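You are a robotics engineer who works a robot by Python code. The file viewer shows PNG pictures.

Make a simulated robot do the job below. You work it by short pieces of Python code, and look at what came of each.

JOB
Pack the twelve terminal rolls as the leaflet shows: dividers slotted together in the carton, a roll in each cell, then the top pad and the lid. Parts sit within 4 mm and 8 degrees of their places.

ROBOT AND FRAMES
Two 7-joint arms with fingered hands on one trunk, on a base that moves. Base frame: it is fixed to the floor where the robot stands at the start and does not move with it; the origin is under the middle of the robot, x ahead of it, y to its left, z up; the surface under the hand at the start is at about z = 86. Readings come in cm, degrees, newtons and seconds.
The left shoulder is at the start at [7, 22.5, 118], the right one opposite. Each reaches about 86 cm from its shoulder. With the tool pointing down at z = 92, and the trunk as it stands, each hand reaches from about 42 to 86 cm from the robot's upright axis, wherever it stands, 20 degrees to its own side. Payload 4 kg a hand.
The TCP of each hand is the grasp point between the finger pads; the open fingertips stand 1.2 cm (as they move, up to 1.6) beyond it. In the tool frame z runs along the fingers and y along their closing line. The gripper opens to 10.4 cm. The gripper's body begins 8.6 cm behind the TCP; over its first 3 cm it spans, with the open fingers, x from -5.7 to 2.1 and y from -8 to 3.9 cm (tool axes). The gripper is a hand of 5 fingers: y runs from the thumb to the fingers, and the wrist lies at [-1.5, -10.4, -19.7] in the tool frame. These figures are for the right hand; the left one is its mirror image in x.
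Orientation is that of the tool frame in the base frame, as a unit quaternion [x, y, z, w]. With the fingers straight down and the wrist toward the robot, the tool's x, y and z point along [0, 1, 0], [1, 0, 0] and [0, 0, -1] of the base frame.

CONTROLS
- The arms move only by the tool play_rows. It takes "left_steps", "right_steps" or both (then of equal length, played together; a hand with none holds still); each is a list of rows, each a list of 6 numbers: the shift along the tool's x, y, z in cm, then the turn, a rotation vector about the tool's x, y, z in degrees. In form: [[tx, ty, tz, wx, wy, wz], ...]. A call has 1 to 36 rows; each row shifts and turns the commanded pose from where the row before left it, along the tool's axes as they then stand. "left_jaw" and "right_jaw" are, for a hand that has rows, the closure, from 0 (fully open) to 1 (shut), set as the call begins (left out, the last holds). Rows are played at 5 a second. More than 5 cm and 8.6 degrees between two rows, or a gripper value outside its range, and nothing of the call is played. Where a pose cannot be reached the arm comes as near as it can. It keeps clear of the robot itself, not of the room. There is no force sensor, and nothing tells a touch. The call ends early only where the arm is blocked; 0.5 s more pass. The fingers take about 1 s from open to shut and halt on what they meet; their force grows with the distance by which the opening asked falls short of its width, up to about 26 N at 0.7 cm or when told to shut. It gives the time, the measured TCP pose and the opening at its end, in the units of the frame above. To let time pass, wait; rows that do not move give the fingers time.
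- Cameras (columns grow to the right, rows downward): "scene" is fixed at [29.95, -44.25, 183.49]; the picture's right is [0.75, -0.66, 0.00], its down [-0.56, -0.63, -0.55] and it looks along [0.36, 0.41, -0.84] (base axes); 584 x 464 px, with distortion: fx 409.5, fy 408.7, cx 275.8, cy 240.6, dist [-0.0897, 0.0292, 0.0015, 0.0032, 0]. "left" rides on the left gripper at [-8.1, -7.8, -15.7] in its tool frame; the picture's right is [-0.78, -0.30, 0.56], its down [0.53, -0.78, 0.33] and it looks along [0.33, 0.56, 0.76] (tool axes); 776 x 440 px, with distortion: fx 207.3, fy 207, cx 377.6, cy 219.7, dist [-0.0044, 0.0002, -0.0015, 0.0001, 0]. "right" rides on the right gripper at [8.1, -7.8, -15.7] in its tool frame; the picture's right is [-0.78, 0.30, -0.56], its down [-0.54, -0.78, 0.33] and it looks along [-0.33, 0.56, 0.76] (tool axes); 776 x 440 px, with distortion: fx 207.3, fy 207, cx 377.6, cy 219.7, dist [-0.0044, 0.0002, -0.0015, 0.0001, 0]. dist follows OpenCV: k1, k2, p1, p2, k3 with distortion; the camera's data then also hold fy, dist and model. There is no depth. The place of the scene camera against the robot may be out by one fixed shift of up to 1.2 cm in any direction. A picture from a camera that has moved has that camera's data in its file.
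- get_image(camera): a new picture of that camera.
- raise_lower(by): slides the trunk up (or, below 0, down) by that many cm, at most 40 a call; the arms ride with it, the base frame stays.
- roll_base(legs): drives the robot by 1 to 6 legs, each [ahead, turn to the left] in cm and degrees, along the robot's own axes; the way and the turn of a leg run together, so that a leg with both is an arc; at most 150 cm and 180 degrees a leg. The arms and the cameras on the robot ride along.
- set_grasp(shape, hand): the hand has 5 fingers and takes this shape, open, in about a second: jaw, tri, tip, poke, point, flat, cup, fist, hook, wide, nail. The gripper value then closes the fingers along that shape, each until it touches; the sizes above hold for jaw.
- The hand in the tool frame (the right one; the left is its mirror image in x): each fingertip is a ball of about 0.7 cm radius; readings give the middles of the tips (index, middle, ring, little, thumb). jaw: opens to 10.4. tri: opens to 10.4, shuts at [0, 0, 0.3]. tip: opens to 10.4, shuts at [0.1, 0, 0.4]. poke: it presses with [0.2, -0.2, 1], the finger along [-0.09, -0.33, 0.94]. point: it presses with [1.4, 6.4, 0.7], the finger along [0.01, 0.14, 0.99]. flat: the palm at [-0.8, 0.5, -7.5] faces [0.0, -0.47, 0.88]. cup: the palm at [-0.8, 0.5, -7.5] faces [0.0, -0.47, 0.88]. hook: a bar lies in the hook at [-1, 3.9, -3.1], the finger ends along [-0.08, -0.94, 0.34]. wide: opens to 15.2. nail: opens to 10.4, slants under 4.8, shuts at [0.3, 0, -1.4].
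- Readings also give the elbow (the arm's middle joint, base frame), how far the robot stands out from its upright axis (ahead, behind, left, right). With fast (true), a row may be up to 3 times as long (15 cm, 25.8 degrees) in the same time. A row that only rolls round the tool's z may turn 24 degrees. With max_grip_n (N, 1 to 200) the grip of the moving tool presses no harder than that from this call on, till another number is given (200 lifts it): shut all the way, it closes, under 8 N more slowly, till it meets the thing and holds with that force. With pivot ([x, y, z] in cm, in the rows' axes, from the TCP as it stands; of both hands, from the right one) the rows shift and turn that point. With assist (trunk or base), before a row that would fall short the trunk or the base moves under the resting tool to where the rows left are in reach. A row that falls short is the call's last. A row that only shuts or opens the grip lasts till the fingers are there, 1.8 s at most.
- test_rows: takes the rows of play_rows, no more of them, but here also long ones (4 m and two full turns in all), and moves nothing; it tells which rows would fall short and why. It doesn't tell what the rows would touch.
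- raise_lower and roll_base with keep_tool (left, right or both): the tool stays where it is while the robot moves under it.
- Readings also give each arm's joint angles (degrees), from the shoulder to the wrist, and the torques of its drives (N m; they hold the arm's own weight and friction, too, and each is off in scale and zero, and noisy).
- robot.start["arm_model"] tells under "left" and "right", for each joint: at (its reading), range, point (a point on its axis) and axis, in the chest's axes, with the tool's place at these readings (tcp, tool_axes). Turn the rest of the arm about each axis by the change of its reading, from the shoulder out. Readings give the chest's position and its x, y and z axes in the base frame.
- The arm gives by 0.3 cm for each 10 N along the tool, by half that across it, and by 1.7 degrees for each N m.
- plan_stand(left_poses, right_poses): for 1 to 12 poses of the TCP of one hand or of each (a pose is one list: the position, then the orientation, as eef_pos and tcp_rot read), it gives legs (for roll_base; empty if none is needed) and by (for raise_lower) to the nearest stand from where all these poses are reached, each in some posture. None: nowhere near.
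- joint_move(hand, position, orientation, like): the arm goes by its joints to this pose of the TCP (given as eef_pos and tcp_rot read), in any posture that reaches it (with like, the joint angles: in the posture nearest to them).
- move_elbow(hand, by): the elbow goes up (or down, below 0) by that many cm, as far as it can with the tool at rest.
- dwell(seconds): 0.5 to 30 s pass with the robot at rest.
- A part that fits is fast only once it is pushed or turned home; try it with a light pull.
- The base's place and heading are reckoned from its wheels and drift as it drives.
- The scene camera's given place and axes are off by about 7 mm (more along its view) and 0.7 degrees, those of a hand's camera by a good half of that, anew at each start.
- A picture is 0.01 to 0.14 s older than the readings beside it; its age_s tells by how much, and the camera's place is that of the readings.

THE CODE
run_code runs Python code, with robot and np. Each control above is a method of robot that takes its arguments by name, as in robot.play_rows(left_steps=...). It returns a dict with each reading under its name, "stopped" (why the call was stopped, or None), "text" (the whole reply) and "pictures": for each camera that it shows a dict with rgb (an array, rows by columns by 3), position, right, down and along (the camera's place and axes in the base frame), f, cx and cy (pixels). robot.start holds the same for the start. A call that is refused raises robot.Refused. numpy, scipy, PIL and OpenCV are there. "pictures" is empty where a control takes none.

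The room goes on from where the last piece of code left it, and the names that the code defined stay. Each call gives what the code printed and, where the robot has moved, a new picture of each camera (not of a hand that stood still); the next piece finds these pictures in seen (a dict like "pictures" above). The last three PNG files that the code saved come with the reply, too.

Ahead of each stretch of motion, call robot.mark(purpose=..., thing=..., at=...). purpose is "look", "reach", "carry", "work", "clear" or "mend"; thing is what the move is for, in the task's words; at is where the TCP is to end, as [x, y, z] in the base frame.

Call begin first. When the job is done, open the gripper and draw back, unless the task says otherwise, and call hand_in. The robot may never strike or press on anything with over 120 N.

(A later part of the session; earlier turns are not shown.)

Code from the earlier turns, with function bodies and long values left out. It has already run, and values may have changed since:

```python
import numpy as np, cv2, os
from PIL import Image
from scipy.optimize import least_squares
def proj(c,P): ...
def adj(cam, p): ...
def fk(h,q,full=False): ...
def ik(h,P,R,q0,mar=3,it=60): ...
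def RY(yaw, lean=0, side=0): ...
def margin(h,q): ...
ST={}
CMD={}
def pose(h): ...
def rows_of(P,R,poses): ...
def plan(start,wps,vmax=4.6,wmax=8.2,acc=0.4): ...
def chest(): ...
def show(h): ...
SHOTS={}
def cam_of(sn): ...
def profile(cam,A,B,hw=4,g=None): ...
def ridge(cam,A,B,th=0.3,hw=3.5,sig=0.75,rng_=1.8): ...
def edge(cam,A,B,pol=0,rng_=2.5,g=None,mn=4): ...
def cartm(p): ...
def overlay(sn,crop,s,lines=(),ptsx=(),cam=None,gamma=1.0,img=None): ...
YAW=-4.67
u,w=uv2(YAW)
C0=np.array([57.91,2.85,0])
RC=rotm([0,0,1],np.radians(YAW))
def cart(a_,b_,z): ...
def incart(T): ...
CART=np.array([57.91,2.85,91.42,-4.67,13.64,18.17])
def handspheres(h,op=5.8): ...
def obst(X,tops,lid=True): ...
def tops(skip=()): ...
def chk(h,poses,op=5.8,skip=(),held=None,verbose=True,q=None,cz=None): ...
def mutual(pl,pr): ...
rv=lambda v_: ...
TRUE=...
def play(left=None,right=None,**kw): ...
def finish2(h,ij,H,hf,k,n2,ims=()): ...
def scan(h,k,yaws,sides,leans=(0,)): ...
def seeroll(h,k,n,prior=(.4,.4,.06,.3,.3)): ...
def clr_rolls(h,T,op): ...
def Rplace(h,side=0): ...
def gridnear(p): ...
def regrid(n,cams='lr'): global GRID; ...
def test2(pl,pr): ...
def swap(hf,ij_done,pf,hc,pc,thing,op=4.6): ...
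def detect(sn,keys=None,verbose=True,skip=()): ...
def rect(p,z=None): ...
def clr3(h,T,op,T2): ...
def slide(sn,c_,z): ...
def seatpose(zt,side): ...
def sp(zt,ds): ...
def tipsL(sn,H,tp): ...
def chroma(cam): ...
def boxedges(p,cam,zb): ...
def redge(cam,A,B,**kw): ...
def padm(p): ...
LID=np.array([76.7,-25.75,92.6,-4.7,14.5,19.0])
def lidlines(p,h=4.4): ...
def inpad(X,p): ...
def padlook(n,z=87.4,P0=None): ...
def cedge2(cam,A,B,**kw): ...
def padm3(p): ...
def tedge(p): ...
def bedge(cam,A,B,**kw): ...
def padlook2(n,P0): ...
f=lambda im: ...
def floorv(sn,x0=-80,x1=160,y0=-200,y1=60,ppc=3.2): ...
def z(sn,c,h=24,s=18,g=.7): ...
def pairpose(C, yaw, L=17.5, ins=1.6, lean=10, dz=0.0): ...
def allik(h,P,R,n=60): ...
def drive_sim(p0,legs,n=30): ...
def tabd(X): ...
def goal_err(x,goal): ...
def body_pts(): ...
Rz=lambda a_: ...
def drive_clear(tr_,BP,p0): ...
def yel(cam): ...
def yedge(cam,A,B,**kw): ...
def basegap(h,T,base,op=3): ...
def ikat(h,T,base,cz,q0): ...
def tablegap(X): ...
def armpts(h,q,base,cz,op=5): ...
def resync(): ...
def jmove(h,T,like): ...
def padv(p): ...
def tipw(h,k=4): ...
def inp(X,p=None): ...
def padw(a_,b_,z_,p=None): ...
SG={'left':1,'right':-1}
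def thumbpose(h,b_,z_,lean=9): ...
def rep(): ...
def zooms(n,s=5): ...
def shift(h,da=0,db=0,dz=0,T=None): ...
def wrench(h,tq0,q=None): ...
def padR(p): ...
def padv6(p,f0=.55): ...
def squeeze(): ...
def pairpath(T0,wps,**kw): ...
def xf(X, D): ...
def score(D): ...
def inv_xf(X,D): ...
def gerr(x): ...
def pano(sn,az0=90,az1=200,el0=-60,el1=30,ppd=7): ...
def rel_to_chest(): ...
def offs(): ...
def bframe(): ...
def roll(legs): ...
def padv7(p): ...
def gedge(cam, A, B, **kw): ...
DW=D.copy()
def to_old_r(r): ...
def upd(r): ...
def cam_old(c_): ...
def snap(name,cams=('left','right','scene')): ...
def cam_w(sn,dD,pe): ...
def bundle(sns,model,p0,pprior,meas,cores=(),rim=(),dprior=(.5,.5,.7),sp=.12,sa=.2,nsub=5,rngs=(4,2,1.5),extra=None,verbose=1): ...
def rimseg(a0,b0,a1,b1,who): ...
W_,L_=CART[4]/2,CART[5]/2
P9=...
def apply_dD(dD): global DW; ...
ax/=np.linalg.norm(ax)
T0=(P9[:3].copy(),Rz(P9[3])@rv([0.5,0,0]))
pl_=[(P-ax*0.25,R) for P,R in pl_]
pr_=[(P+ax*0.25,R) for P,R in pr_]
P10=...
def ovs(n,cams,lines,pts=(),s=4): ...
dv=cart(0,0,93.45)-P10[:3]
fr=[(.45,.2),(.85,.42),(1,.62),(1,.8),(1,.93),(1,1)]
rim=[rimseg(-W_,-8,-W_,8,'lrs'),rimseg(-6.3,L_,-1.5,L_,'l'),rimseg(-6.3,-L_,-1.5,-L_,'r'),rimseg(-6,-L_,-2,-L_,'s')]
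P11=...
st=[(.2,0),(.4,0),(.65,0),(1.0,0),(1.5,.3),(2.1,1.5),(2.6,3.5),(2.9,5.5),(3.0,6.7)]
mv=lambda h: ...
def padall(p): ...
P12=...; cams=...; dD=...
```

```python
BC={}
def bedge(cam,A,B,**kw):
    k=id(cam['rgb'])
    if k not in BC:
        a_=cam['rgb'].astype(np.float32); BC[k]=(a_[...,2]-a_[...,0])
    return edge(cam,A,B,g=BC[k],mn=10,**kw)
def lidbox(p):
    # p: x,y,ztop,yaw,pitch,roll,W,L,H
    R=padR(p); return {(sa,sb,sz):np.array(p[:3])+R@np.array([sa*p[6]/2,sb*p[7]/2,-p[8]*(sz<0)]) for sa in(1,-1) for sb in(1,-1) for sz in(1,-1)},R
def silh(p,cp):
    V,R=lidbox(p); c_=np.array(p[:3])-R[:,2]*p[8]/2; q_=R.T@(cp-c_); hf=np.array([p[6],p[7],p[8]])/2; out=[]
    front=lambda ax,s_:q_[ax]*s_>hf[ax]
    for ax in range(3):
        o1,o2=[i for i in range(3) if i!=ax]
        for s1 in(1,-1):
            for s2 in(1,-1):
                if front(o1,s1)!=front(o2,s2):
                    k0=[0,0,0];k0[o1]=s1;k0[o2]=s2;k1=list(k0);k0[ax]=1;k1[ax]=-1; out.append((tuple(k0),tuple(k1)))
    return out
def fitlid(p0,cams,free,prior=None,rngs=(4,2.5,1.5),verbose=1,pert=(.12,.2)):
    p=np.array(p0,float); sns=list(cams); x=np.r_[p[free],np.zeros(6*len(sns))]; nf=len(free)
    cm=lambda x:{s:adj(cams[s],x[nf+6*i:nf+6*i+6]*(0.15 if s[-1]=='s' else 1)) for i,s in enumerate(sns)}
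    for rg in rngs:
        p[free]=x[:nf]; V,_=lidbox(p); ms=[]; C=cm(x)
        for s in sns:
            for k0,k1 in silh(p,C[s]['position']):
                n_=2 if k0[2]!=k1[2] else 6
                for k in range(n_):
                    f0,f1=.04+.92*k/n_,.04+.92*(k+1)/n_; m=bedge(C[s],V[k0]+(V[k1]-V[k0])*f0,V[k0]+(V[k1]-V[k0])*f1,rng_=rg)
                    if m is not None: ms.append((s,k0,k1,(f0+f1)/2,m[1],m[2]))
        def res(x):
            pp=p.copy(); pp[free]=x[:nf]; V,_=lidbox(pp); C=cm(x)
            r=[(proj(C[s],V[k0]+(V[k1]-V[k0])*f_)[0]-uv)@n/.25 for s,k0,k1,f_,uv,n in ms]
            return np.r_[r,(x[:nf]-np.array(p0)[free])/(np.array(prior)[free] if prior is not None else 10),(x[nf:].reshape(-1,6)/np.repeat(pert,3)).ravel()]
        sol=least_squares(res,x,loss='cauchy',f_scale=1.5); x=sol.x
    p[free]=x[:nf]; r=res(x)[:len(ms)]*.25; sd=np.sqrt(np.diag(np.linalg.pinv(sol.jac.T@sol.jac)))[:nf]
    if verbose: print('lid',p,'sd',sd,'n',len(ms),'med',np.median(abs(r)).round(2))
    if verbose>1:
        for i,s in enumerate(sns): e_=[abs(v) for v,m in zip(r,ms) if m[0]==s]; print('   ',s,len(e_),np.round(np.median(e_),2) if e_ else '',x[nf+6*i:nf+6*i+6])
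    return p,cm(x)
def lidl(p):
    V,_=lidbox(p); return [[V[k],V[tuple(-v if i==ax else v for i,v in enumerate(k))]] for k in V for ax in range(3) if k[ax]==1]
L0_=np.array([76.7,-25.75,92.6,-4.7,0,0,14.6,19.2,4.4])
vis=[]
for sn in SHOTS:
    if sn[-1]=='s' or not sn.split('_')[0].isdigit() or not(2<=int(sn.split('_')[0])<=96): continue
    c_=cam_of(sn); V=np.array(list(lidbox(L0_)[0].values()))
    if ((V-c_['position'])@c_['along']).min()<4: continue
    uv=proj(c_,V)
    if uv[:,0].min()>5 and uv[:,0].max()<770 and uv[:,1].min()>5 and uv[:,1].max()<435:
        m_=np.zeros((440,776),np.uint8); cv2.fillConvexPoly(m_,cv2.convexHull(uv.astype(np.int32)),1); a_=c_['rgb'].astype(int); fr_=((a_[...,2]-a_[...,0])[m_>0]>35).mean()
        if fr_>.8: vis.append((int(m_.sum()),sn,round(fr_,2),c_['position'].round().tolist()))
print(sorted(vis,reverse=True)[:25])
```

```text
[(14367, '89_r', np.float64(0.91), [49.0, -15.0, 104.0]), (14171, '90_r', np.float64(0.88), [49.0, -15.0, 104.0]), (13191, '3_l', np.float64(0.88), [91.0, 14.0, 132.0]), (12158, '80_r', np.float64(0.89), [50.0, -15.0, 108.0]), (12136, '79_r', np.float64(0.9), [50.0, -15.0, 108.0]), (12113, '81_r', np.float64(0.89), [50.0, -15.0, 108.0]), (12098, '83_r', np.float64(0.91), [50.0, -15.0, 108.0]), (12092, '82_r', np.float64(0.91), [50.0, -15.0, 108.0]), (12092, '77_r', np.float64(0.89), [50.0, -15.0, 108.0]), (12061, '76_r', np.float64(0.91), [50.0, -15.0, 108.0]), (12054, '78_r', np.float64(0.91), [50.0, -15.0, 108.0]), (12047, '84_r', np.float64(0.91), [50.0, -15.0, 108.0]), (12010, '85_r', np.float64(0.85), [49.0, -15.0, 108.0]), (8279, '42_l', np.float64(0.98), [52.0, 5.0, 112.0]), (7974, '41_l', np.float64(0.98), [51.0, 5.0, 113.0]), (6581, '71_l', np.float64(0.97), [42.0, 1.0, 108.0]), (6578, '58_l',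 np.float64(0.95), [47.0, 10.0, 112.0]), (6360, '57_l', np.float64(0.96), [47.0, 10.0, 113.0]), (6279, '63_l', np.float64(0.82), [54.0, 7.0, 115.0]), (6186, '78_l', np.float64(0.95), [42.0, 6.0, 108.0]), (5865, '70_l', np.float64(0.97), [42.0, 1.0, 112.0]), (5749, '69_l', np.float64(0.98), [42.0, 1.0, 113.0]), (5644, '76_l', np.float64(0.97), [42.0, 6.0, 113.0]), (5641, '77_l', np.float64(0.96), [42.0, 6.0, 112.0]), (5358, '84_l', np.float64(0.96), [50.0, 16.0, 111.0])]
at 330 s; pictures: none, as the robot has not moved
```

```python
print([(v[1],v[3]) for v in sorted(vis,reverse=True)[25:]][:40])
use=['89_r','80_r','76_r','42_l','71_l','58_l','84_l','96_l','107_s','3_l']
LIDP,cm_=fitlid(L0_,{s:cam_of(s) for s in use},[0,1,2,3,6,7,8],verbose=2)
def crop_for(cam,p,m=12,size=None):
    uv=proj(cam,np.array(list(lidbox(p)[0].values()))); c_=uv.mean(0); r_=int(max(np.ptp(uv,axis=0))/2+m) if size is None else size; H,W=cam['rgb'].shape[:2]
    x0=int(np.clip(c_[0]-r_,0,W-2*r_)); y0=int(np.clip(c_[1]-r_,0,H-2*r_)); return (x0,y0,x0+2*r_,y0+2*r_)
ims=[]
for s in ['89_r','42_l','107_s','3_l']:
    cr=crop_for(cm_[s],LIDP); ims.append(cv2.resize(overlay(s,cr,6,lines=lidl(LIDP),cam=cm_[s]),(760,760),interpolation=cv2.INTER_AREA))
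Image.fromarray(np.vstack([np.hstack(ims[:2]),np.hstack(ims[2:])])).save('lidfit.png')
```

```text
[('37_l', [51.0, 16.0, 106.0]), ('18_r', [61.0, -18.0, 152.0]), ('9_r', [61.0, -18.0, 152.0]), ('28_r', [61.0, -18.0, 152.0]), ('40_r', [61.0, -18.0, 152.0]), ('38_r', [61.0, -18.0, 152.0]), ('34_r', [61.0, -18.0, 152.0]), ('23_r', [61.0, -18.0, 152.0]), ('43_r', [61.0, -18.0, 152.0]), ('42_r', [61.0, -18.0, 152.0]), ('37_r', [61.0, -18.0, 152.0]), ('36_r', [61.0, -18.0, 152.0]), ('35_r', [61.0, -18.0, 152.0]), ('32_r', [61.0, -18.0, 152.0]), ('30_r', [61.0, -18.0, 152.0]), ('25_r', [61.0, -18.0, 152.0]), ('19_r', [61.0, -18.0, 152.0]), ('17_r', [61.0, -18.0, 152.0]), ('16_r', [61.0, -18.0, 152.0]), ('12_r', [61.0, -18.0, 152.0]), ('11_r', [61.0, -18.0, 152.0]), ('31_r', [61.0, -18.0, 152.0]), ('13_r', [61.0, -18.0, 152.0]), ('8_r', [61.0, -18.0, 152.0]), ('29_r', [61.0, -18.0, 152.0]), ('24_r', [61.0, -18.0, 152.0]), ('22_r', [61.0, -18.0, 152.0]), ('14_r', [61.0, -18.0, 152.0]), ('10_r', [61.0, -18.0, 152.0]), ('41_r', [61.0, -18.0, 152.0]), ('20_r', [61.0, -18.0, 152.0]), ('5_r', [61.0, -18.0, 152.0]), ('26_r', [61.0, -18.0, 152.0]), ('83_l', [56.0, 22.0, 111.0]), ('82_l', [56.0, 22.0, 113.0]), ('2_r', [62.0, -18.0, 160.0]), ('3_r', [61.0, -18.0, 160.0]), ('21_l', [64.0, 32.0, 106.0]), ('20_l', [64.0, 32.0, 106.0]), ('27_l', [64.0, 37.0, 106.0])]
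lid [ 76.57 -25.63  92.93  -4.55   0.     0.    14.38  18.92   4.5 ] sd [0.06 0.06 0.07 0.09 0.03 0.04 0.02] n 241 med 0.06
    89_r 21 0.06 [-0.02 -0.03 -0.06 -0.15  0.1  -0.14]
    80_r 19 0.06 [-0.03  0.08  0.08 -0.02  0.02  0.05]
    76_r 19 0.06 [-0.01 -0.04  0.09  0.05  0.02  0.09]
    42_l 28 0.05 [ 0.   -0.01  0.04 -0.05 -0.06  0.04]
    71_l 28 0.06 [-0.01  0.01  0.04 -0.04  0.02 -0.09]
    58_l 26 0.03 [-0.02 -0.05  0.04 -0.08  0.04 -0.03]
    84_l 26 0.07 [-0.02 -0.06 -0.01 -0.07 -0.04 -0.06]
    96_l 27 0.06 [ 0.01 -0.09 -0.08  0.17  0.02  0.15]
    107_s 28 0.15 [-0.02  0.01 -0.   -0.06 -0.12  0.02]
    3_l 19 0.05 [-0.06 -0.02 -0.    0.   -0.02  0.03]
at 330 s; pictures: lidfit.png
```

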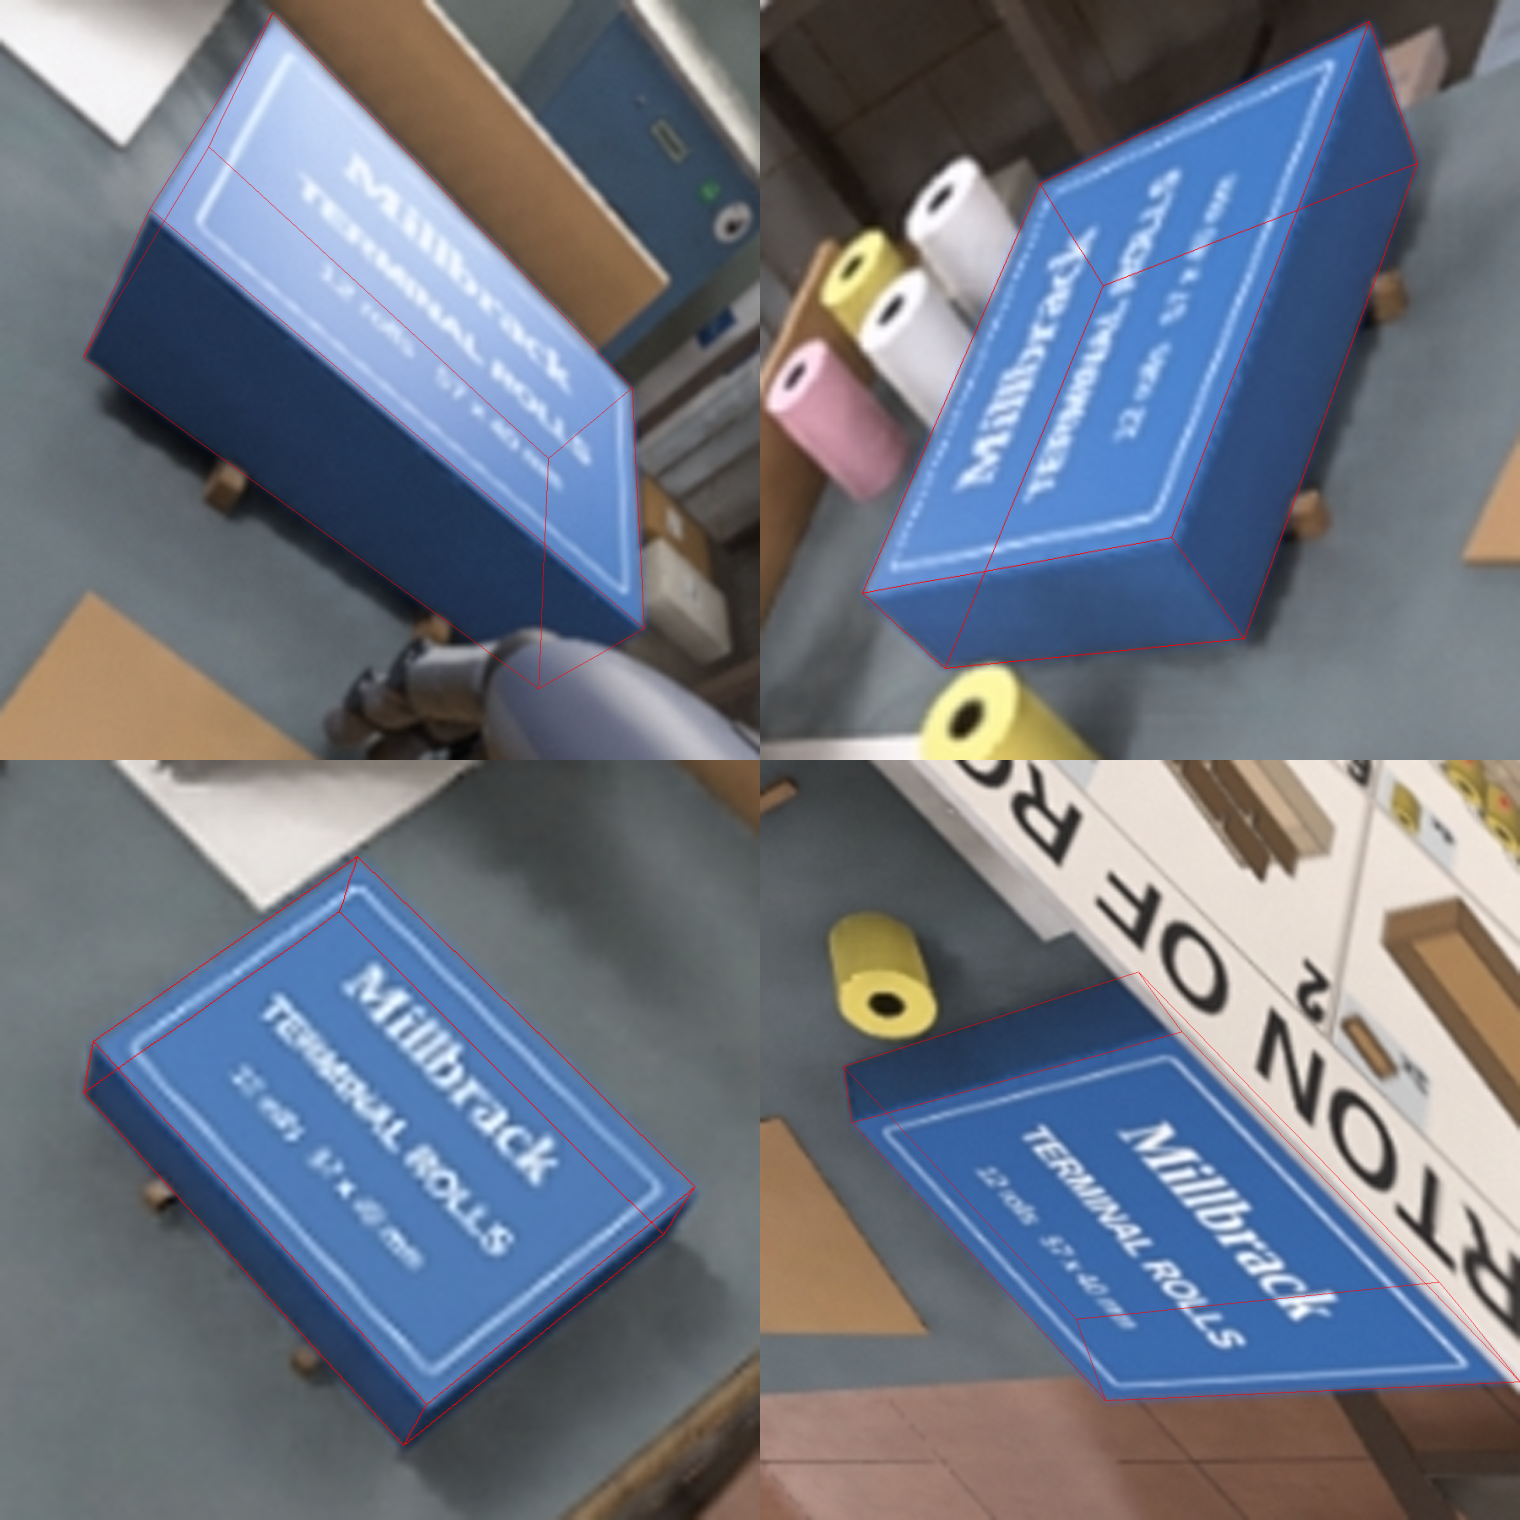

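```python
LEAN=17.; TT=np.array([0,-3.65,0.3])
def lidpose(h,p,out=0.,dz=0.,lean=None,tt=None):
    lean=LEAN if lean is None else lean; tt=TT if tt is None else tt
    R=RY(p[3]-90*SG[h],lean); return np.array(p[:3])+Rz(p[3])@np.array([0,SG[h]*(p[7]/2+0.75+out),-1.6+dz])-R@tt,R
LC=LIDP.copy(); LC[:4]=[C0[0],C0[1],93.7,YAW]
o_,Rc_=chest(); T_=tops(); T_={k:v for k,v in T_.items()}
for cz in (108,114,120,126):
    print('chest',cz)
    for h in SG:
        q=np.array(ST[h+'_joint angles'],float)
        for z_ in np.linspace(o_[2],cz,12): q,e=ik(h,Rc_.T@(CMD[h][0]-[o_[0],o_[1],z_]),Rc_.T@CMD[h][1],q,mar=1)
        q0_=q.copy()
        p1=plan(CMD[h],[(*lidpose(h,LIDP,1.0,5.5),2,4),(*lidpose(h,LIDP),0,2)]); p2=plan(p1[-1],[(*lidpose(h,LIDP,0,7.5),2,2),(*lidpose(h,LC,0,6.5),1,3),(*lidpose(h,LC),0,2)])
        s=f'  {h} {q0_.round()}'
        for pp in (p1,p2):
            we=0;mm=99;cl=(99,'')
            for P,R in pp:
                q,e=ik(h,Rc_.T@(P-[o_[0],o_[1],cz]),Rc_.T@R,q,mar=1); we=max(we,e); mm=min(mm,margin(h,q))
                Ps=fk(h,q,True)[2]@Rc_.T+[o_[0],o_[1],cz]; Xa=np.vstack([np.linspace(Ps[5],Ps[3],8),np.linspace(Ps[3],Ps[1],6)]); s_=handspheres(h)[-16:]
                X=np.vstack([Xa,P+s_[:,:3]@R.T]); r_=np.r_[np.full(14,5.),s_[:,3]]
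                cl=min(cl,min((round((d_-r_).min(),1),k) for k,d_ in obst(X,T_).items()))
            s+=f'\n      ik {we:.2f} margin {mm:.0f} clear {cl} q {q.round()} elbow {Ps[3].round()}'
        print(s)
```

```text
chest 108
  left [ 67.  70. -44.  99. 127. -91. -55.]
      ik 0.01 margin 25 clear (np.float64(2.9), 'panel') q [ 77.  15. -57.  54. 108. -76. -60.] elbow [ 54.  12. 102.]
      ik 0.00 margin 28 clear (np.float64(2.7), 'panel') q [ 52.  72. -41. 102. 130. -81. -65.] elbow [ 34.  37. 102.]
  right [  66.    4.  -43.  101. -105.   91.  171.]
      ik 0.01 margin 3 clear (np.float64(2.8), 'table') q [ 65.  22. -27.  59. -90.  96. 118.] elbow [ 48. -51.  97.]
      ik 0.00 margin 2 clear (np.float64(-2.6), 'table') q [  54.    6.  -45.  105. -111.   79.  166.] elbow [ 47. -41.  90.]
chest 114
  left [ 59.  72. -46. 101. 125. -84. -62.]
      ik 0.01 margin 31 clear (np.float64(2.9), 'panel') q [ 71.  15. -58.  53. 107. -73. -65.] elbow [ 53.  12. 105.]
      ik 0.00 margin 34 clear (np.float64(2.7), 'panel') q [ 45.  72. -44. 101. 129. -76. -72.] elbow [ 33.  37. 107.]
  right [  66.   13.  -56.  103. -101.   77.  170.]
      ik 0.01 margin 4 clear (np.float64(6.7), 'lid') q [ 63.  27. -41.  58. -79.  85. 112.] elbow [ 46. -53. 102.]
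      ik 0.00 margin 3 clear (np.float64(4.5), 'table') q [  56.   14.  -59.  104. -107.   63.  165.] elbow [ 47. -46.  97.]
chest 120
  left [ 52.  73. -49. 101. 123. -78. -69.]
      ik 0.02 margin 36 clear (np.float64(2.9), 'panel') q [ 67.  13. -59.  49. 107. -70. -71.] elbow [ 52.  11. 108.]
      ik 0.00 margin 35 clear (np.float64(2.7), 'panel') q [ 40.  70. -47.  99. 127. -71. -79.] elbow [ 33.  37. 111.]
  right [  60.   14.  -59.  103. -105.   72.  166.]
      ik 0.02 margin 8 clear (np.float64(6.7), 'lid') q [ 60.  26. -44.  54. -78.  82. 105.] elbow [ 46. -53. 106.]
      ik 0.00 margin 7 clear (np.float64(7.0), '(1, 3)') q [  50.   16.  -62.  102. -109.   58.  160.] elbow [ 45. -46. 100.]
chest 126
  left [ 46.  72. -52.  99. 121. -72. -75.]
      ik 0.01 margin 33 clear (np.float64(2.9), 'panel') q [ 63.  10. -60.  41. 108. -68. -80.] elbow [ 52.  10. 112.]
      ik 0.00 margin 34 clear (np.float64(2.7), 'panel') q [ 36.  67. -49.  94. 125. -68. -86.] elbow [ 33.  36. 115.]
  right [  54.   16.  -63.  101. -109.   67.  162.]
      ik 0.01 margin 13 clear (np.float64(6.7), 'lid') q [ 57.  24. -46.  47. -77.  78.  97.] elbow [ 45. -51. 111.]
      ik 0.00 margin 13 clear (np.float64(7.0), '(1, 3)') q [  46.   16.  -65.   97. -110.   52.  153.] elbow [ 43. -47. 104.]
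at 330 s; pictures: none, as the robot has not moved
```

```python
robot.mark(purpose='reach',thing='lid',at=[float(v) for v in xf(LIDP[:3],DW)[0]])
r=upd(robot.raise_lower(by=-18.0,keep_tool='both')); print(r['stopped'],r.get('cut short')); show('left'); show('right')
for h in ('left','right'):
    r=upd(robot.set_grasp(shape='tri',hand=h)); print(h,ST[h+'_gripper_width'],ST[h+'_fingertips'])
resync()
pp={h:plan(CMD[h],[(*lidpose(h,LIDP,1.0,3.6),0,3.6)],acc=0.25) for h in SG}
print([len(v) for v in pp.values()],test2(pp['left'],pp['right'])[:400],mutual(pp['left'],pp['right']))
for h in SG: chk(h,pp[h],op=8)
```

```text
None None
left t 333.0 P [59.29 11.76 99.47] dP [ 0.13 -0.05  0.1 ] dR [ 0.26 -0.04  0.34] w 4.22 q [47.3, 72.0, -51.9, 99.8, 121.5, -72.8, -73.7] cz 125.3
right t 333.0 P [57.62 -6.52 99.63] dP [-0.03 -0.08  0.27] dR [ 0.05 -0.02  0.11] w 4.32 q [55.6, 15.8, -62.8, 102.0, -108.0, 67.1, 162.9] cz 125.3
left 9.51 [[-0.85, 5.71, 0.34], [0.9, 5.5, 0.4], [2.5, -0.65, -5.57], [3.5, -0.77, -6.19], [-0.14, -5.76, 0.2]]
right 9.4 [[0.78, 5.74, 0.35], [-0.87, 5.22, 0.37], [-2.51, -0.66, -5.47], [-3.59, -0.87, -6.17], [0.19, -5.92, 0.2]]
[12, 12] every row is in reach
left fingertips at the last pose, as now bent (base frame): [[76.7, -23.6, 97.8], [78.5, -23.9, 97.8], [81.0, -16.0, 101.6], [82.1, -15.9, 102.1], [78.9, -12.4, 94.5]]
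right fingertips at the last pose, as now bent (base frame): [[76.5, -27.8, 97.7], [78.3, -28.0, 97.6], [79.0, -36.2, 101.4], [80.1, -36.6, 102.0], [76.2, -39.3, 94.4]] 6.3
left 12 rows; ik 0.0 margin 36.9 dq 7.8 clear (np.float64(2.61), 'lid') end (np.float64(2.61), 'lid') held  q [ 66.  14. -60.  47. 108. -70. -74.]
right 12 rows; ik 0.02 margin 11.4 dq 7.5 clear (np.float64(1.55), 'lid') end (np.float64(2.43), 'lid') held  q [ 60.  27. -46.  52. -76.  81. 102.]
at 336 s; pictures: scene, right, left
```

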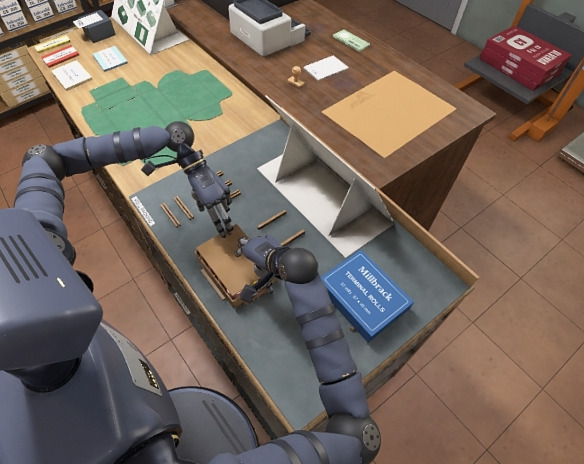

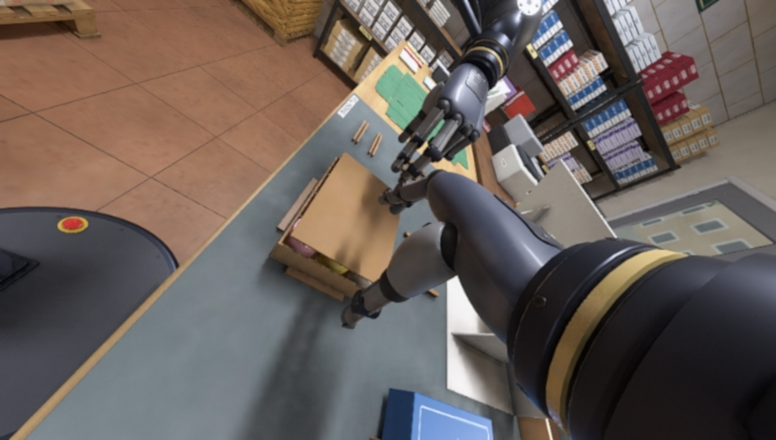

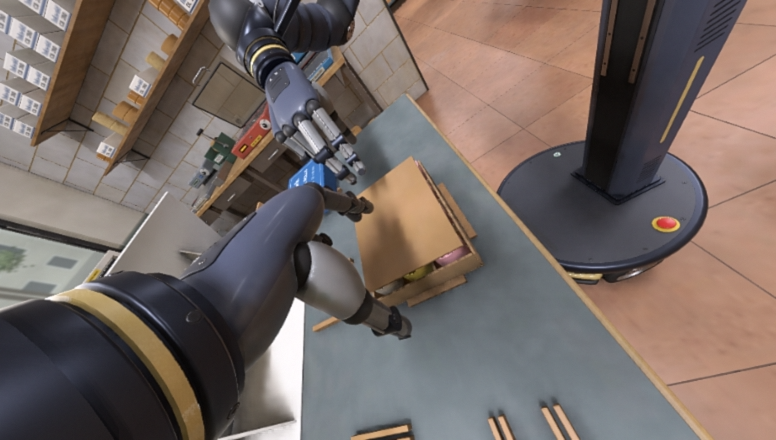

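```python
pp={h:plan(CMD[h],[(*lidpose(h,LIDP,1.0,5.2),2.0,3.6),(*lidpose(h,LIDP,1.0,2.0),0,1.5)],acc=0.25) for h in SG}
for h in SG: chk(h,pp[h],op=6)
play(left=pp['left'],right=pp['right'],left_jaw=0.44,right_jaw=0.44); snap('115')
for h in SG: print(h,ST[h+'_gripper_width'],ST[h+'_fingertips'],ST[h+'_joint torques'])
L15,cm_=fitlid(LIDP,{s:cam_of(s) for s in ('115_l','115_r')},[0,1,2,3],verbose=2)
def ovl(n,cams,lines,s=4):
    Image.fromarray(np.hstack([overlay(n+'_l',(310,100,550,380),s,lines=[list(s_[:2]) for s_ in lines],cam=cams[n+'_l']),overlay(n+'_r',(215,90,455,370),s,lines=[list(s_[:2]) for s_ in lines],cam=cams[n+'_r'])])).save('ov%s.png'%n)
ovl('115',cm_,lidl(L15))
inl=lambda X,p:padR(p).T@(np.array(X)-p[:3])
for h in SG: print(h,[inl(tipw(h,k),L15) for k in (0,1,4)])
```

```text
left 13 rows; ik 0.01 margin 36.1 dq 8.3 clear (np.float64(1.15), 'lid') end (np.float64(1.15), 'lid') held  q [ 65.  13. -60.  45. 108. -70. -76.]
right 13 rows; ik 0.02 margin 11.3 dq 8.2 clear (np.float64(0.94), 'lid') end (np.float64(0.94), 'lid') held  q [ 59.  26. -46.  50. -76.  80. 100.]
left t 340.9 P [ 77.14 -18.01  94.75] dP [-0.06 -0.17  0.07] dR [-0.17  0.09 -0.27] w 5.74 q [64.5, 13.2, -58.6, 46.0, 107.1, -70.2, -75.8] cz 125.18
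right t 340.9 P [ 75.88 -33.59  94.91] dP [-0.07 -0.18  0.23] dR [-0.08 -0.12 -0.04] w 5.67 q [58.7, 26.8, -46.1, 50.9, -76.1, 80.0, 100.0] cz 125.18
left 5.74 [[-0.82, 3.58, 0.37], [0.85, 3.51, 0.46], [2.5, -0.65, -5.57], [3.5, -0.77, -6.19], [0.02, -3.63, 0.31]] [17.95, 0.51, 4.35, 4.25, 0.84, 0.41, 0.02]
right 5.67 [[0.98, 3.52, 0.42], [-0.95, 3.66, 0.46], [-2.51, -0.66, -5.47], [-3.67, -0.81, -6.17], [0.04, -3.76, 0.34]] [20.57, 0.83, 4.46, 3.92, 0.94, -0.22, -0.02]
lid [ 76.8  -25.67  92.78  -4.11   0.     0.    14.38  18.92   4.5 ] sd [0.11 0.12 0.12 0.22] n 26 med 0.13
    115_l 14 0.12 [-0.01 -0.01 -0.07 -0.08 -0.    0.08]
    115_r 12 0.13 [-0.03  0.07  0.01 -0.11 -0.04 -0.02]
left [array([-1.08,  4.15,  2.68]), array([0.59, 4.17, 2.57]), array([-0.16, 11.04,  0.61])]
right [array([-1.31, -4.46,  2.75]), array([ 0.63, -4.33,  2.76]), array([ -0.42, -11.46,   0.71])]
at 341 s; pictures: scene, right, left, ov115.png
```

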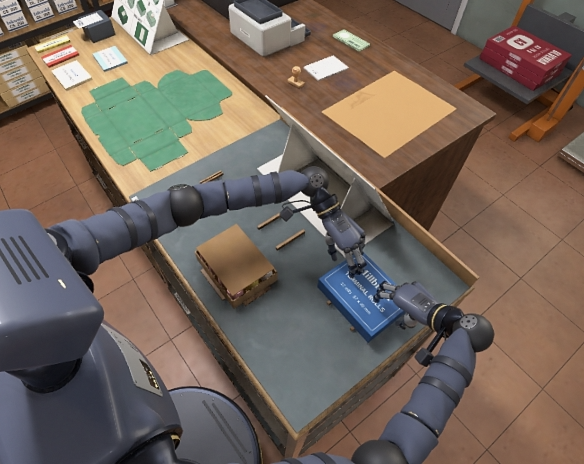

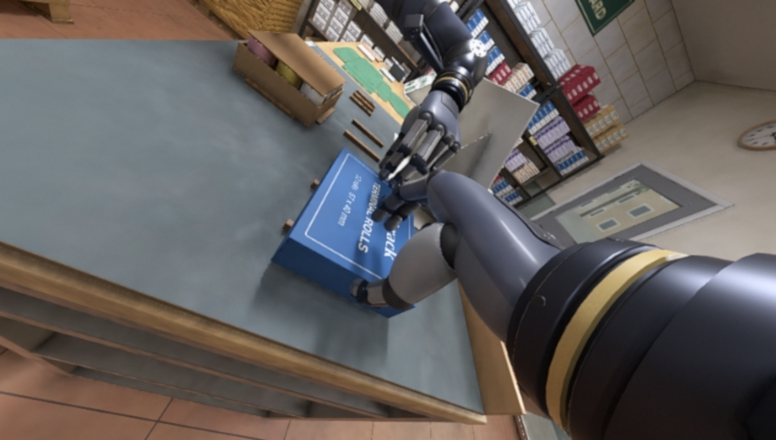

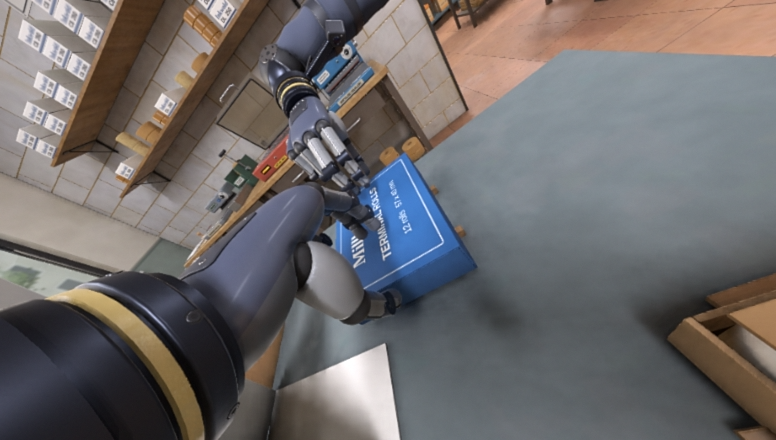

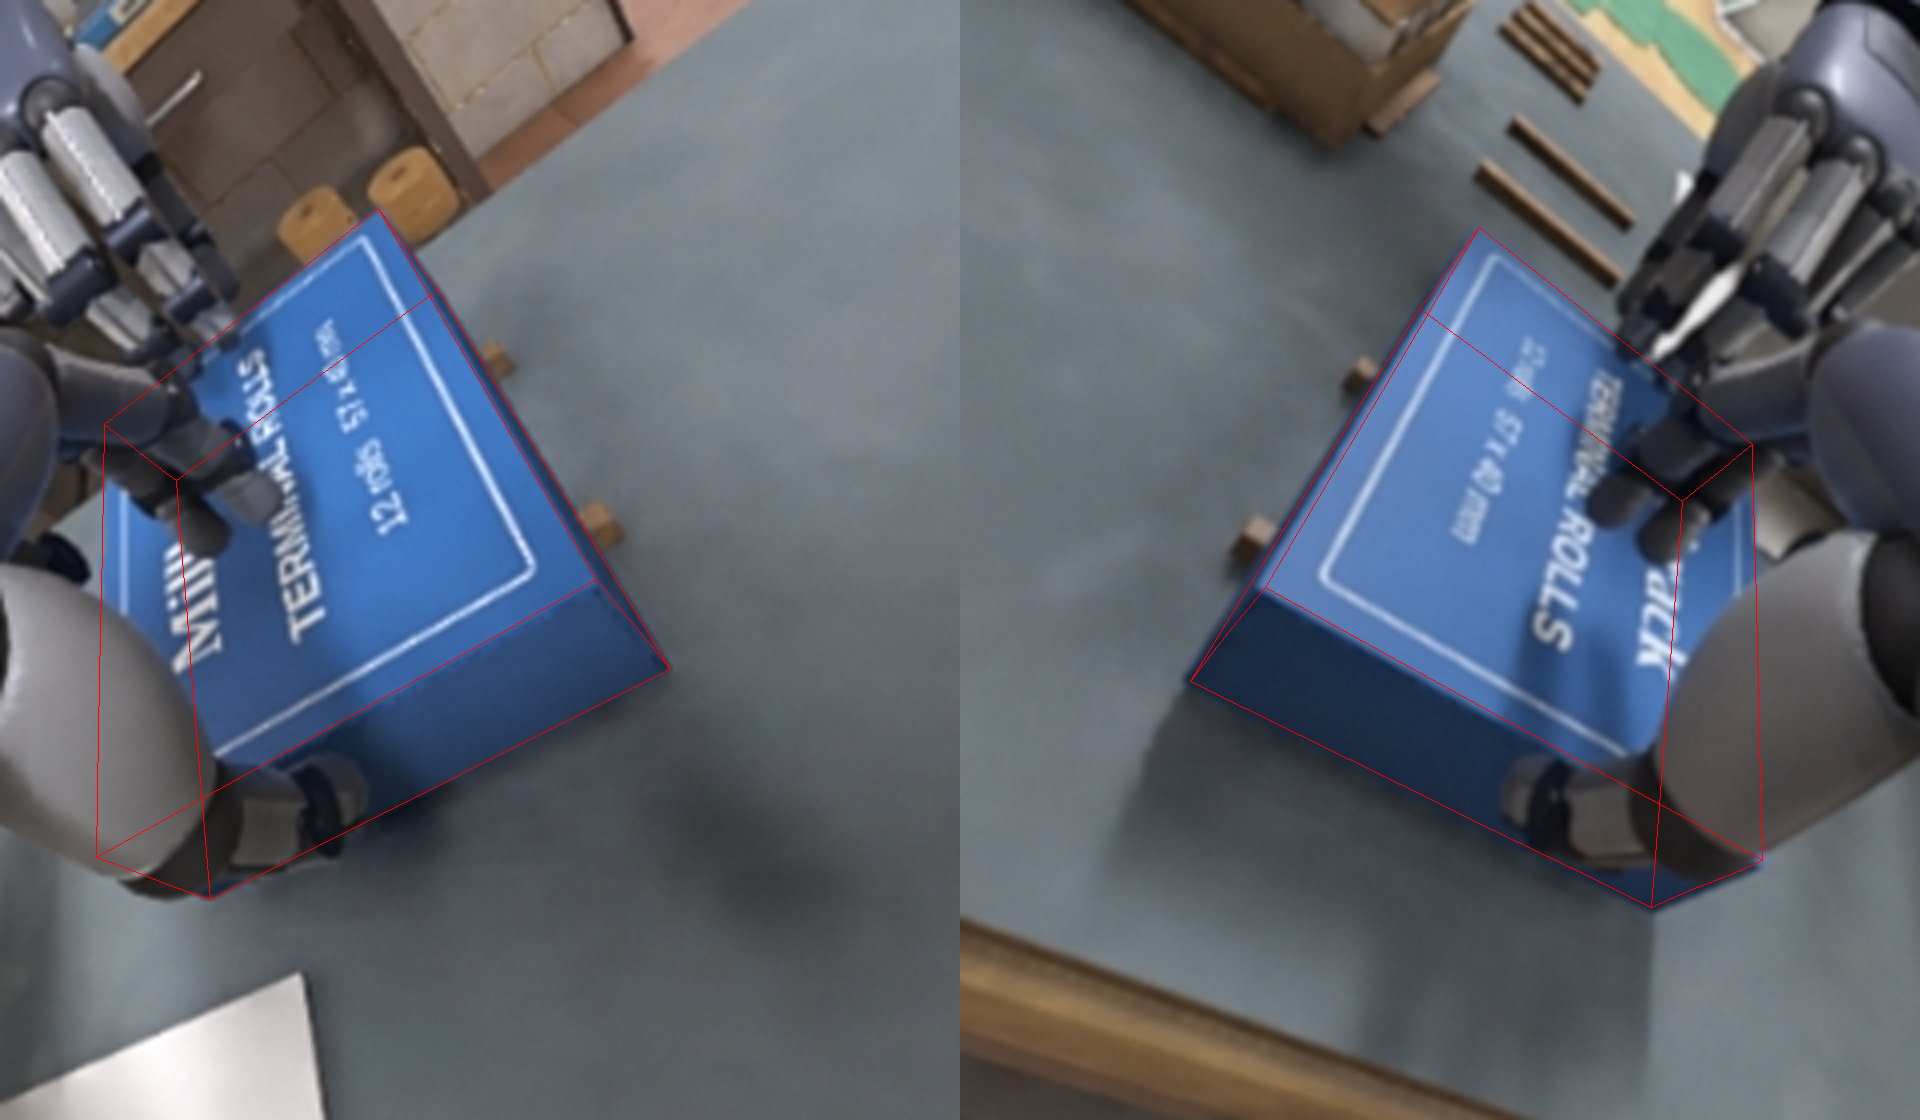

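```python
from scipy.ndimage import gaussian_filter1d as gf1
CH={}
def chans(cam):
    k=id(cam['rgb'])
    if k not in CH: CH[k]=[np.ascontiguousarray(cam['rgb'][...,i].astype(np.float32)) for i in range(3)]
    return CH[k]
def cedge(cam,A,B,rng_=2.5,mn=5):
    A=np.array(A,float);B=np.array(B,float); M=(A+B)/2
    if (M-cam['position'])@cam['along']<3: return None
    pr=[profile(cam,A,B,rng_+1,g_) for g_ in chans(cam)]
    if pr[0] is None: return None
    s_,n=pr[0][0],pr[0][2]; I=np.array([p_[1] for p_ in pr]); dI=gf1(I,2,axis=1,order=1,mode='nearest')*4; e=np.linalg.norm(dI,axis=0)
    j=e[4:-4].argmax()+4
    if e[j]<mn or e[j]<e[j-1] or e[j]<e[j+1]: return None
    s0=s_[j]+.25*.5*(e[j-1]-e[j+1])/(e[j-1]-2*e[j]+e[j+1])
    return M,proj(cam,M)[0]+n*s0,n,e[j]
HM={}
def handmask(sn):
    # pixels hidden by either hand (coarse sphere model)
    c_=SHOTS[sn]; return c_.get('mask')
def lidsegs(p,cp,minpx=None,cam=None):
    V,R=lidbox(p); out=[]; c_=np.array(p[:3])-R[:,2]*p[8]/2; q_=R.T@(cp-c_); hf=np.array([p[6],p[7],p[8]])/2; front=lambda ax,s_:q_[ax]*s_>hf[ax]
    for ax in range(3):
        o1,o2=[i for i in range(3) if i!=ax]
        for s1 in(1,-1):
            for s2 in(1,-1):
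                if front(o1,s1) or front(o2,s2):
                    k0=[0,0,0];k0[o1]=s1;k0[o2]=s2;k1=list(k0);k0[ax]=1;k1[ax]=-1
                    ok=True
                    for (oa,sa,ob) in ((o1,s1,o2),(o2,s2,o1)):
                        if front(oa,sa):   # a visible face too thin in the picture spoils the edge
                            m0=(V[tuple(k0)]+V[tuple(k1)])/2; k2=list(k0);k3=list(k1);k2[ob]*=-1;k3[ob]*=-1; m1=(V[tuple(k2)]+V[tuple(k3)])/2
                            a_,b_,c2=proj(cam,[m0,V[tuple(k0)],m1]); t_=(b_-a_)/np.linalg.norm(b_-a_); d_=c2-a_
                            if abs(t_[0]*d_[1]-t_[1]*d_[0])<3.5: ok=False
                    if ok: out.append(('e',tuple(k0),tuple(k1)))
    for k0,k1 in (((1,1),(1,-1)),((1,-1),(-1,-1)),((-1,-1),(-1,1)),((-1,1),(1,1))): out.append(('f',k0,k1))
    return out
def lidpt(p,ty,k0,k1,f_):
    R=padR(p); g_=(lambda k:np.array([k[0]*p[6]/2,k[1]*p[7]/2,-p[8]*(k[2]<0)])) if ty=='e' else (lambda k:np.array([k[0]*p[9]/2,k[1]*p[10]/2,0]))
    return np.array(p[:3])+R@(g_(k0)*(1-f_)+g_(k1)*f_)
def isblue(cam,X,uv,n):
    a_=cam['rgb']; H,W=a_.shape[:2]; o=[]
    for s_ in(-3,3):
        x_,y_=np.round(uv+n*s_).astype(int)
        if 0<=x_<W and 0<=y_<H: c_=a_[y_,x_].astype(float); o.append((c_[2]-c_[0])/(c_[2]+5)>0.33)
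    return o
def lidmeas(cam,p,rg):
    ms=[]
    for ty,k0,k1 in lidsegs(p,cam['position'],cam=cam):
        n_=2 if ty=='e' and k0[2]!=k1[2] else 7
        for k in range(n_):
            f0,f1=.06+.88*k/n_,.06+.88*(k+1)/n_; A,B=lidpt(p,ty,k0,k1,f0),lidpt(p,ty,k0,k1,f1)
            m=cedge(cam,A,B,rng_=rg) if ty=='e' else ridge(cam,A,B,rng_=rg)
            if m is not None:
                bl=isblue(cam,m[0],m[1],m[2])
                if len(bl)==2 and (all(bl) if ty=='f' else any(bl)): ms.append((ty,k0,k1,(f0+f1)/2,m[1],m[2]))
    return ms
def fitlid2(p0,cams,free,rngs=(3,2,1.3),verbose=1,pert=(.12,.2),prior=None):
    p=np.array(p0,float); sns=list(cams); x=np.r_[p[free],np.zeros(6*len(sns))]; nf=len(free)
    cm=lambda x:{s:adj(cams[s],x[nf+6*i:nf+6*i+6]*(0.15 if s[-1]=='s' else 1)) for i,s in enumerate(sns)}
    for rg in rngs:
        p[free]=x[:nf]; C=cm(x); ms={s:lidmeas(C[s],p,rg) for s in sns}
        def res(x):
            pp=p.copy(); pp[free]=x[:nf]; C=cm(x)
            r=[((proj(C[s],[lidpt(pp,*m[:4]) for m in ms[s]])-[m[4] for m in ms[s]])*[m[5] for m in ms[s]]).sum(1)/.2 for s in sns if ms[s]]
            return np.r_[np.concatenate(r),(x[:nf]-np.array(p0)[free])/(10 if prior is None else np.array(prior)),(x[nf:].reshape(-1,6)/np.repeat(pert,3)).ravel()]
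        sol=least_squares(res,x,loss='cauchy',f_scale=1.5); x=sol.x
    p[free]=x[:nf]; N=sum(len(v) for v in ms.values()); r=res(x)[:N]*.2; sd=np.sqrt(np.diag(np.linalg.pinv(sol.jac.T@sol.jac)))[:nf]
    if verbose: print('lid',p,'sd',sd,'n',N,'med',np.median(abs(r)).round(2))
    if verbose>1:
        j=0
        for i,s in enumerate(sns): e_=r[j:j+len(ms[s])]; j+=len(ms[s]); print('   ',s,len(e_),np.round(np.median(abs(e_)),2),x[nf+6*i:nf+6*i+6])
    return p,cm(x)
LP0=np.r_[76.65,-25.65,92.75,-4.5,0,0,14.5,19.05,4.5,12.6,17.0]
LIDP,cm_=fitlid2(LP0,{s:cam_of(s) for s in ['89_r','80_r','76_r','42_l','71_l','58_l','84_l','96_l','107_s','96_r']},[0,1,2,3,6,7,8,9,10],verbose=2)
L15,cm_=fitlid2(LIDP,{s:cam_of(s) for s in ('115_l','115_r')},[0,1,2,3,6,7,8,9,10],verbose=2)
L15,cm_=fitlid2(LIDP,{s:cam_of(s) for s in ('115_l','115_r')},[0,1,2,3],verbose=2)
lidf=lambda p:[[lidpt(p,'f',k0,k1,0),lidpt(p,'f',k0,k1,1)] for k0,k1 in (((1,1),(1,-1)),((1,-1),(-1,-1)),((-1,-1),(-1,1)),((-1,1),(1,1)))]
ovl('115',cm_,lidl(L15)+lidf(L15)); import os; os.rename('ov115.png','ov115b.png'); Image.open('ov115b.png').save('ov115c.png')
```

```text
lid [ 76.67 -25.77  92.78  -4.68   0.     0.    14.53  19.05   4.41  12.39  17.12] sd [0.06 0.04 0.06 0.06 0.02 0.02 0.01 0.02 0.02] n 558 med 0.07
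    89_r 34 0.06 [-0.03  0.03 -0.07 -0.14  0.08  0.01]
    80_r 41 0.08 [-0.01  0.22  0.01  0.1  -0.01  0.01]
    76_r 43 0.06 [-0.    0.03  0.02  0.04  0.02  0.06]
    42_l 72 0.07 [-0.04 -0.05  0.02 -0.09 -0.02  0.16]
    71_l 63 0.09 [ 0.12 -0.01  0.04 -0.08 -0.19  0.08]
    58_l 67 0.09 [ 0.01  0.02 -0.14 -0.13 -0.05  0.09]
    84_l 63 0.11 [-0.06 -0.   -0.11 -0.08  0.09 -0.13]
    96_l 63 0.09 [-0.07 -0.   -0.1   0.22  0.14 -0.04]
    107_s 59 0.05 [ 0.03  0.    0.01 -0.01  0.15 -0.02]
    96_r 53 0.04 [-0.06  0.03 -0.02  0.11 -0.06 -0.08]
lid [ 76.73 -25.7   92.67  -4.95   0.     0.    14.55  18.81   4.5   12.48  16.79] sd [0.14 0.12 0.16 0.22 0.1  0.11 0.05 0.09 0.1 ] n 79 med 0.09
    115_l 43 0.06 [-0.04 -0.08 -0.08 -0.09  0.28  1.02]
    115_r 36 0.09 [-0.05  0.08  0.08  0.16 -0.03  0.57]
lid [ 76.72 -25.82  92.78  -4.31   0.     0.    14.53  19.05   4.41  12.39  17.12] sd [0.11 0.11 0.12 0.24] n 71 med 0.15
    115_l 35 0.13 [ 0.04 -0.02 -0.05  0.19 -0.09  0.26]
    115_r 36 0.18 [ 0.03  0.59  0.    1.07 -0.09  0.63]
at 341 s; pictures: ov115b.png, ov115c.png
```

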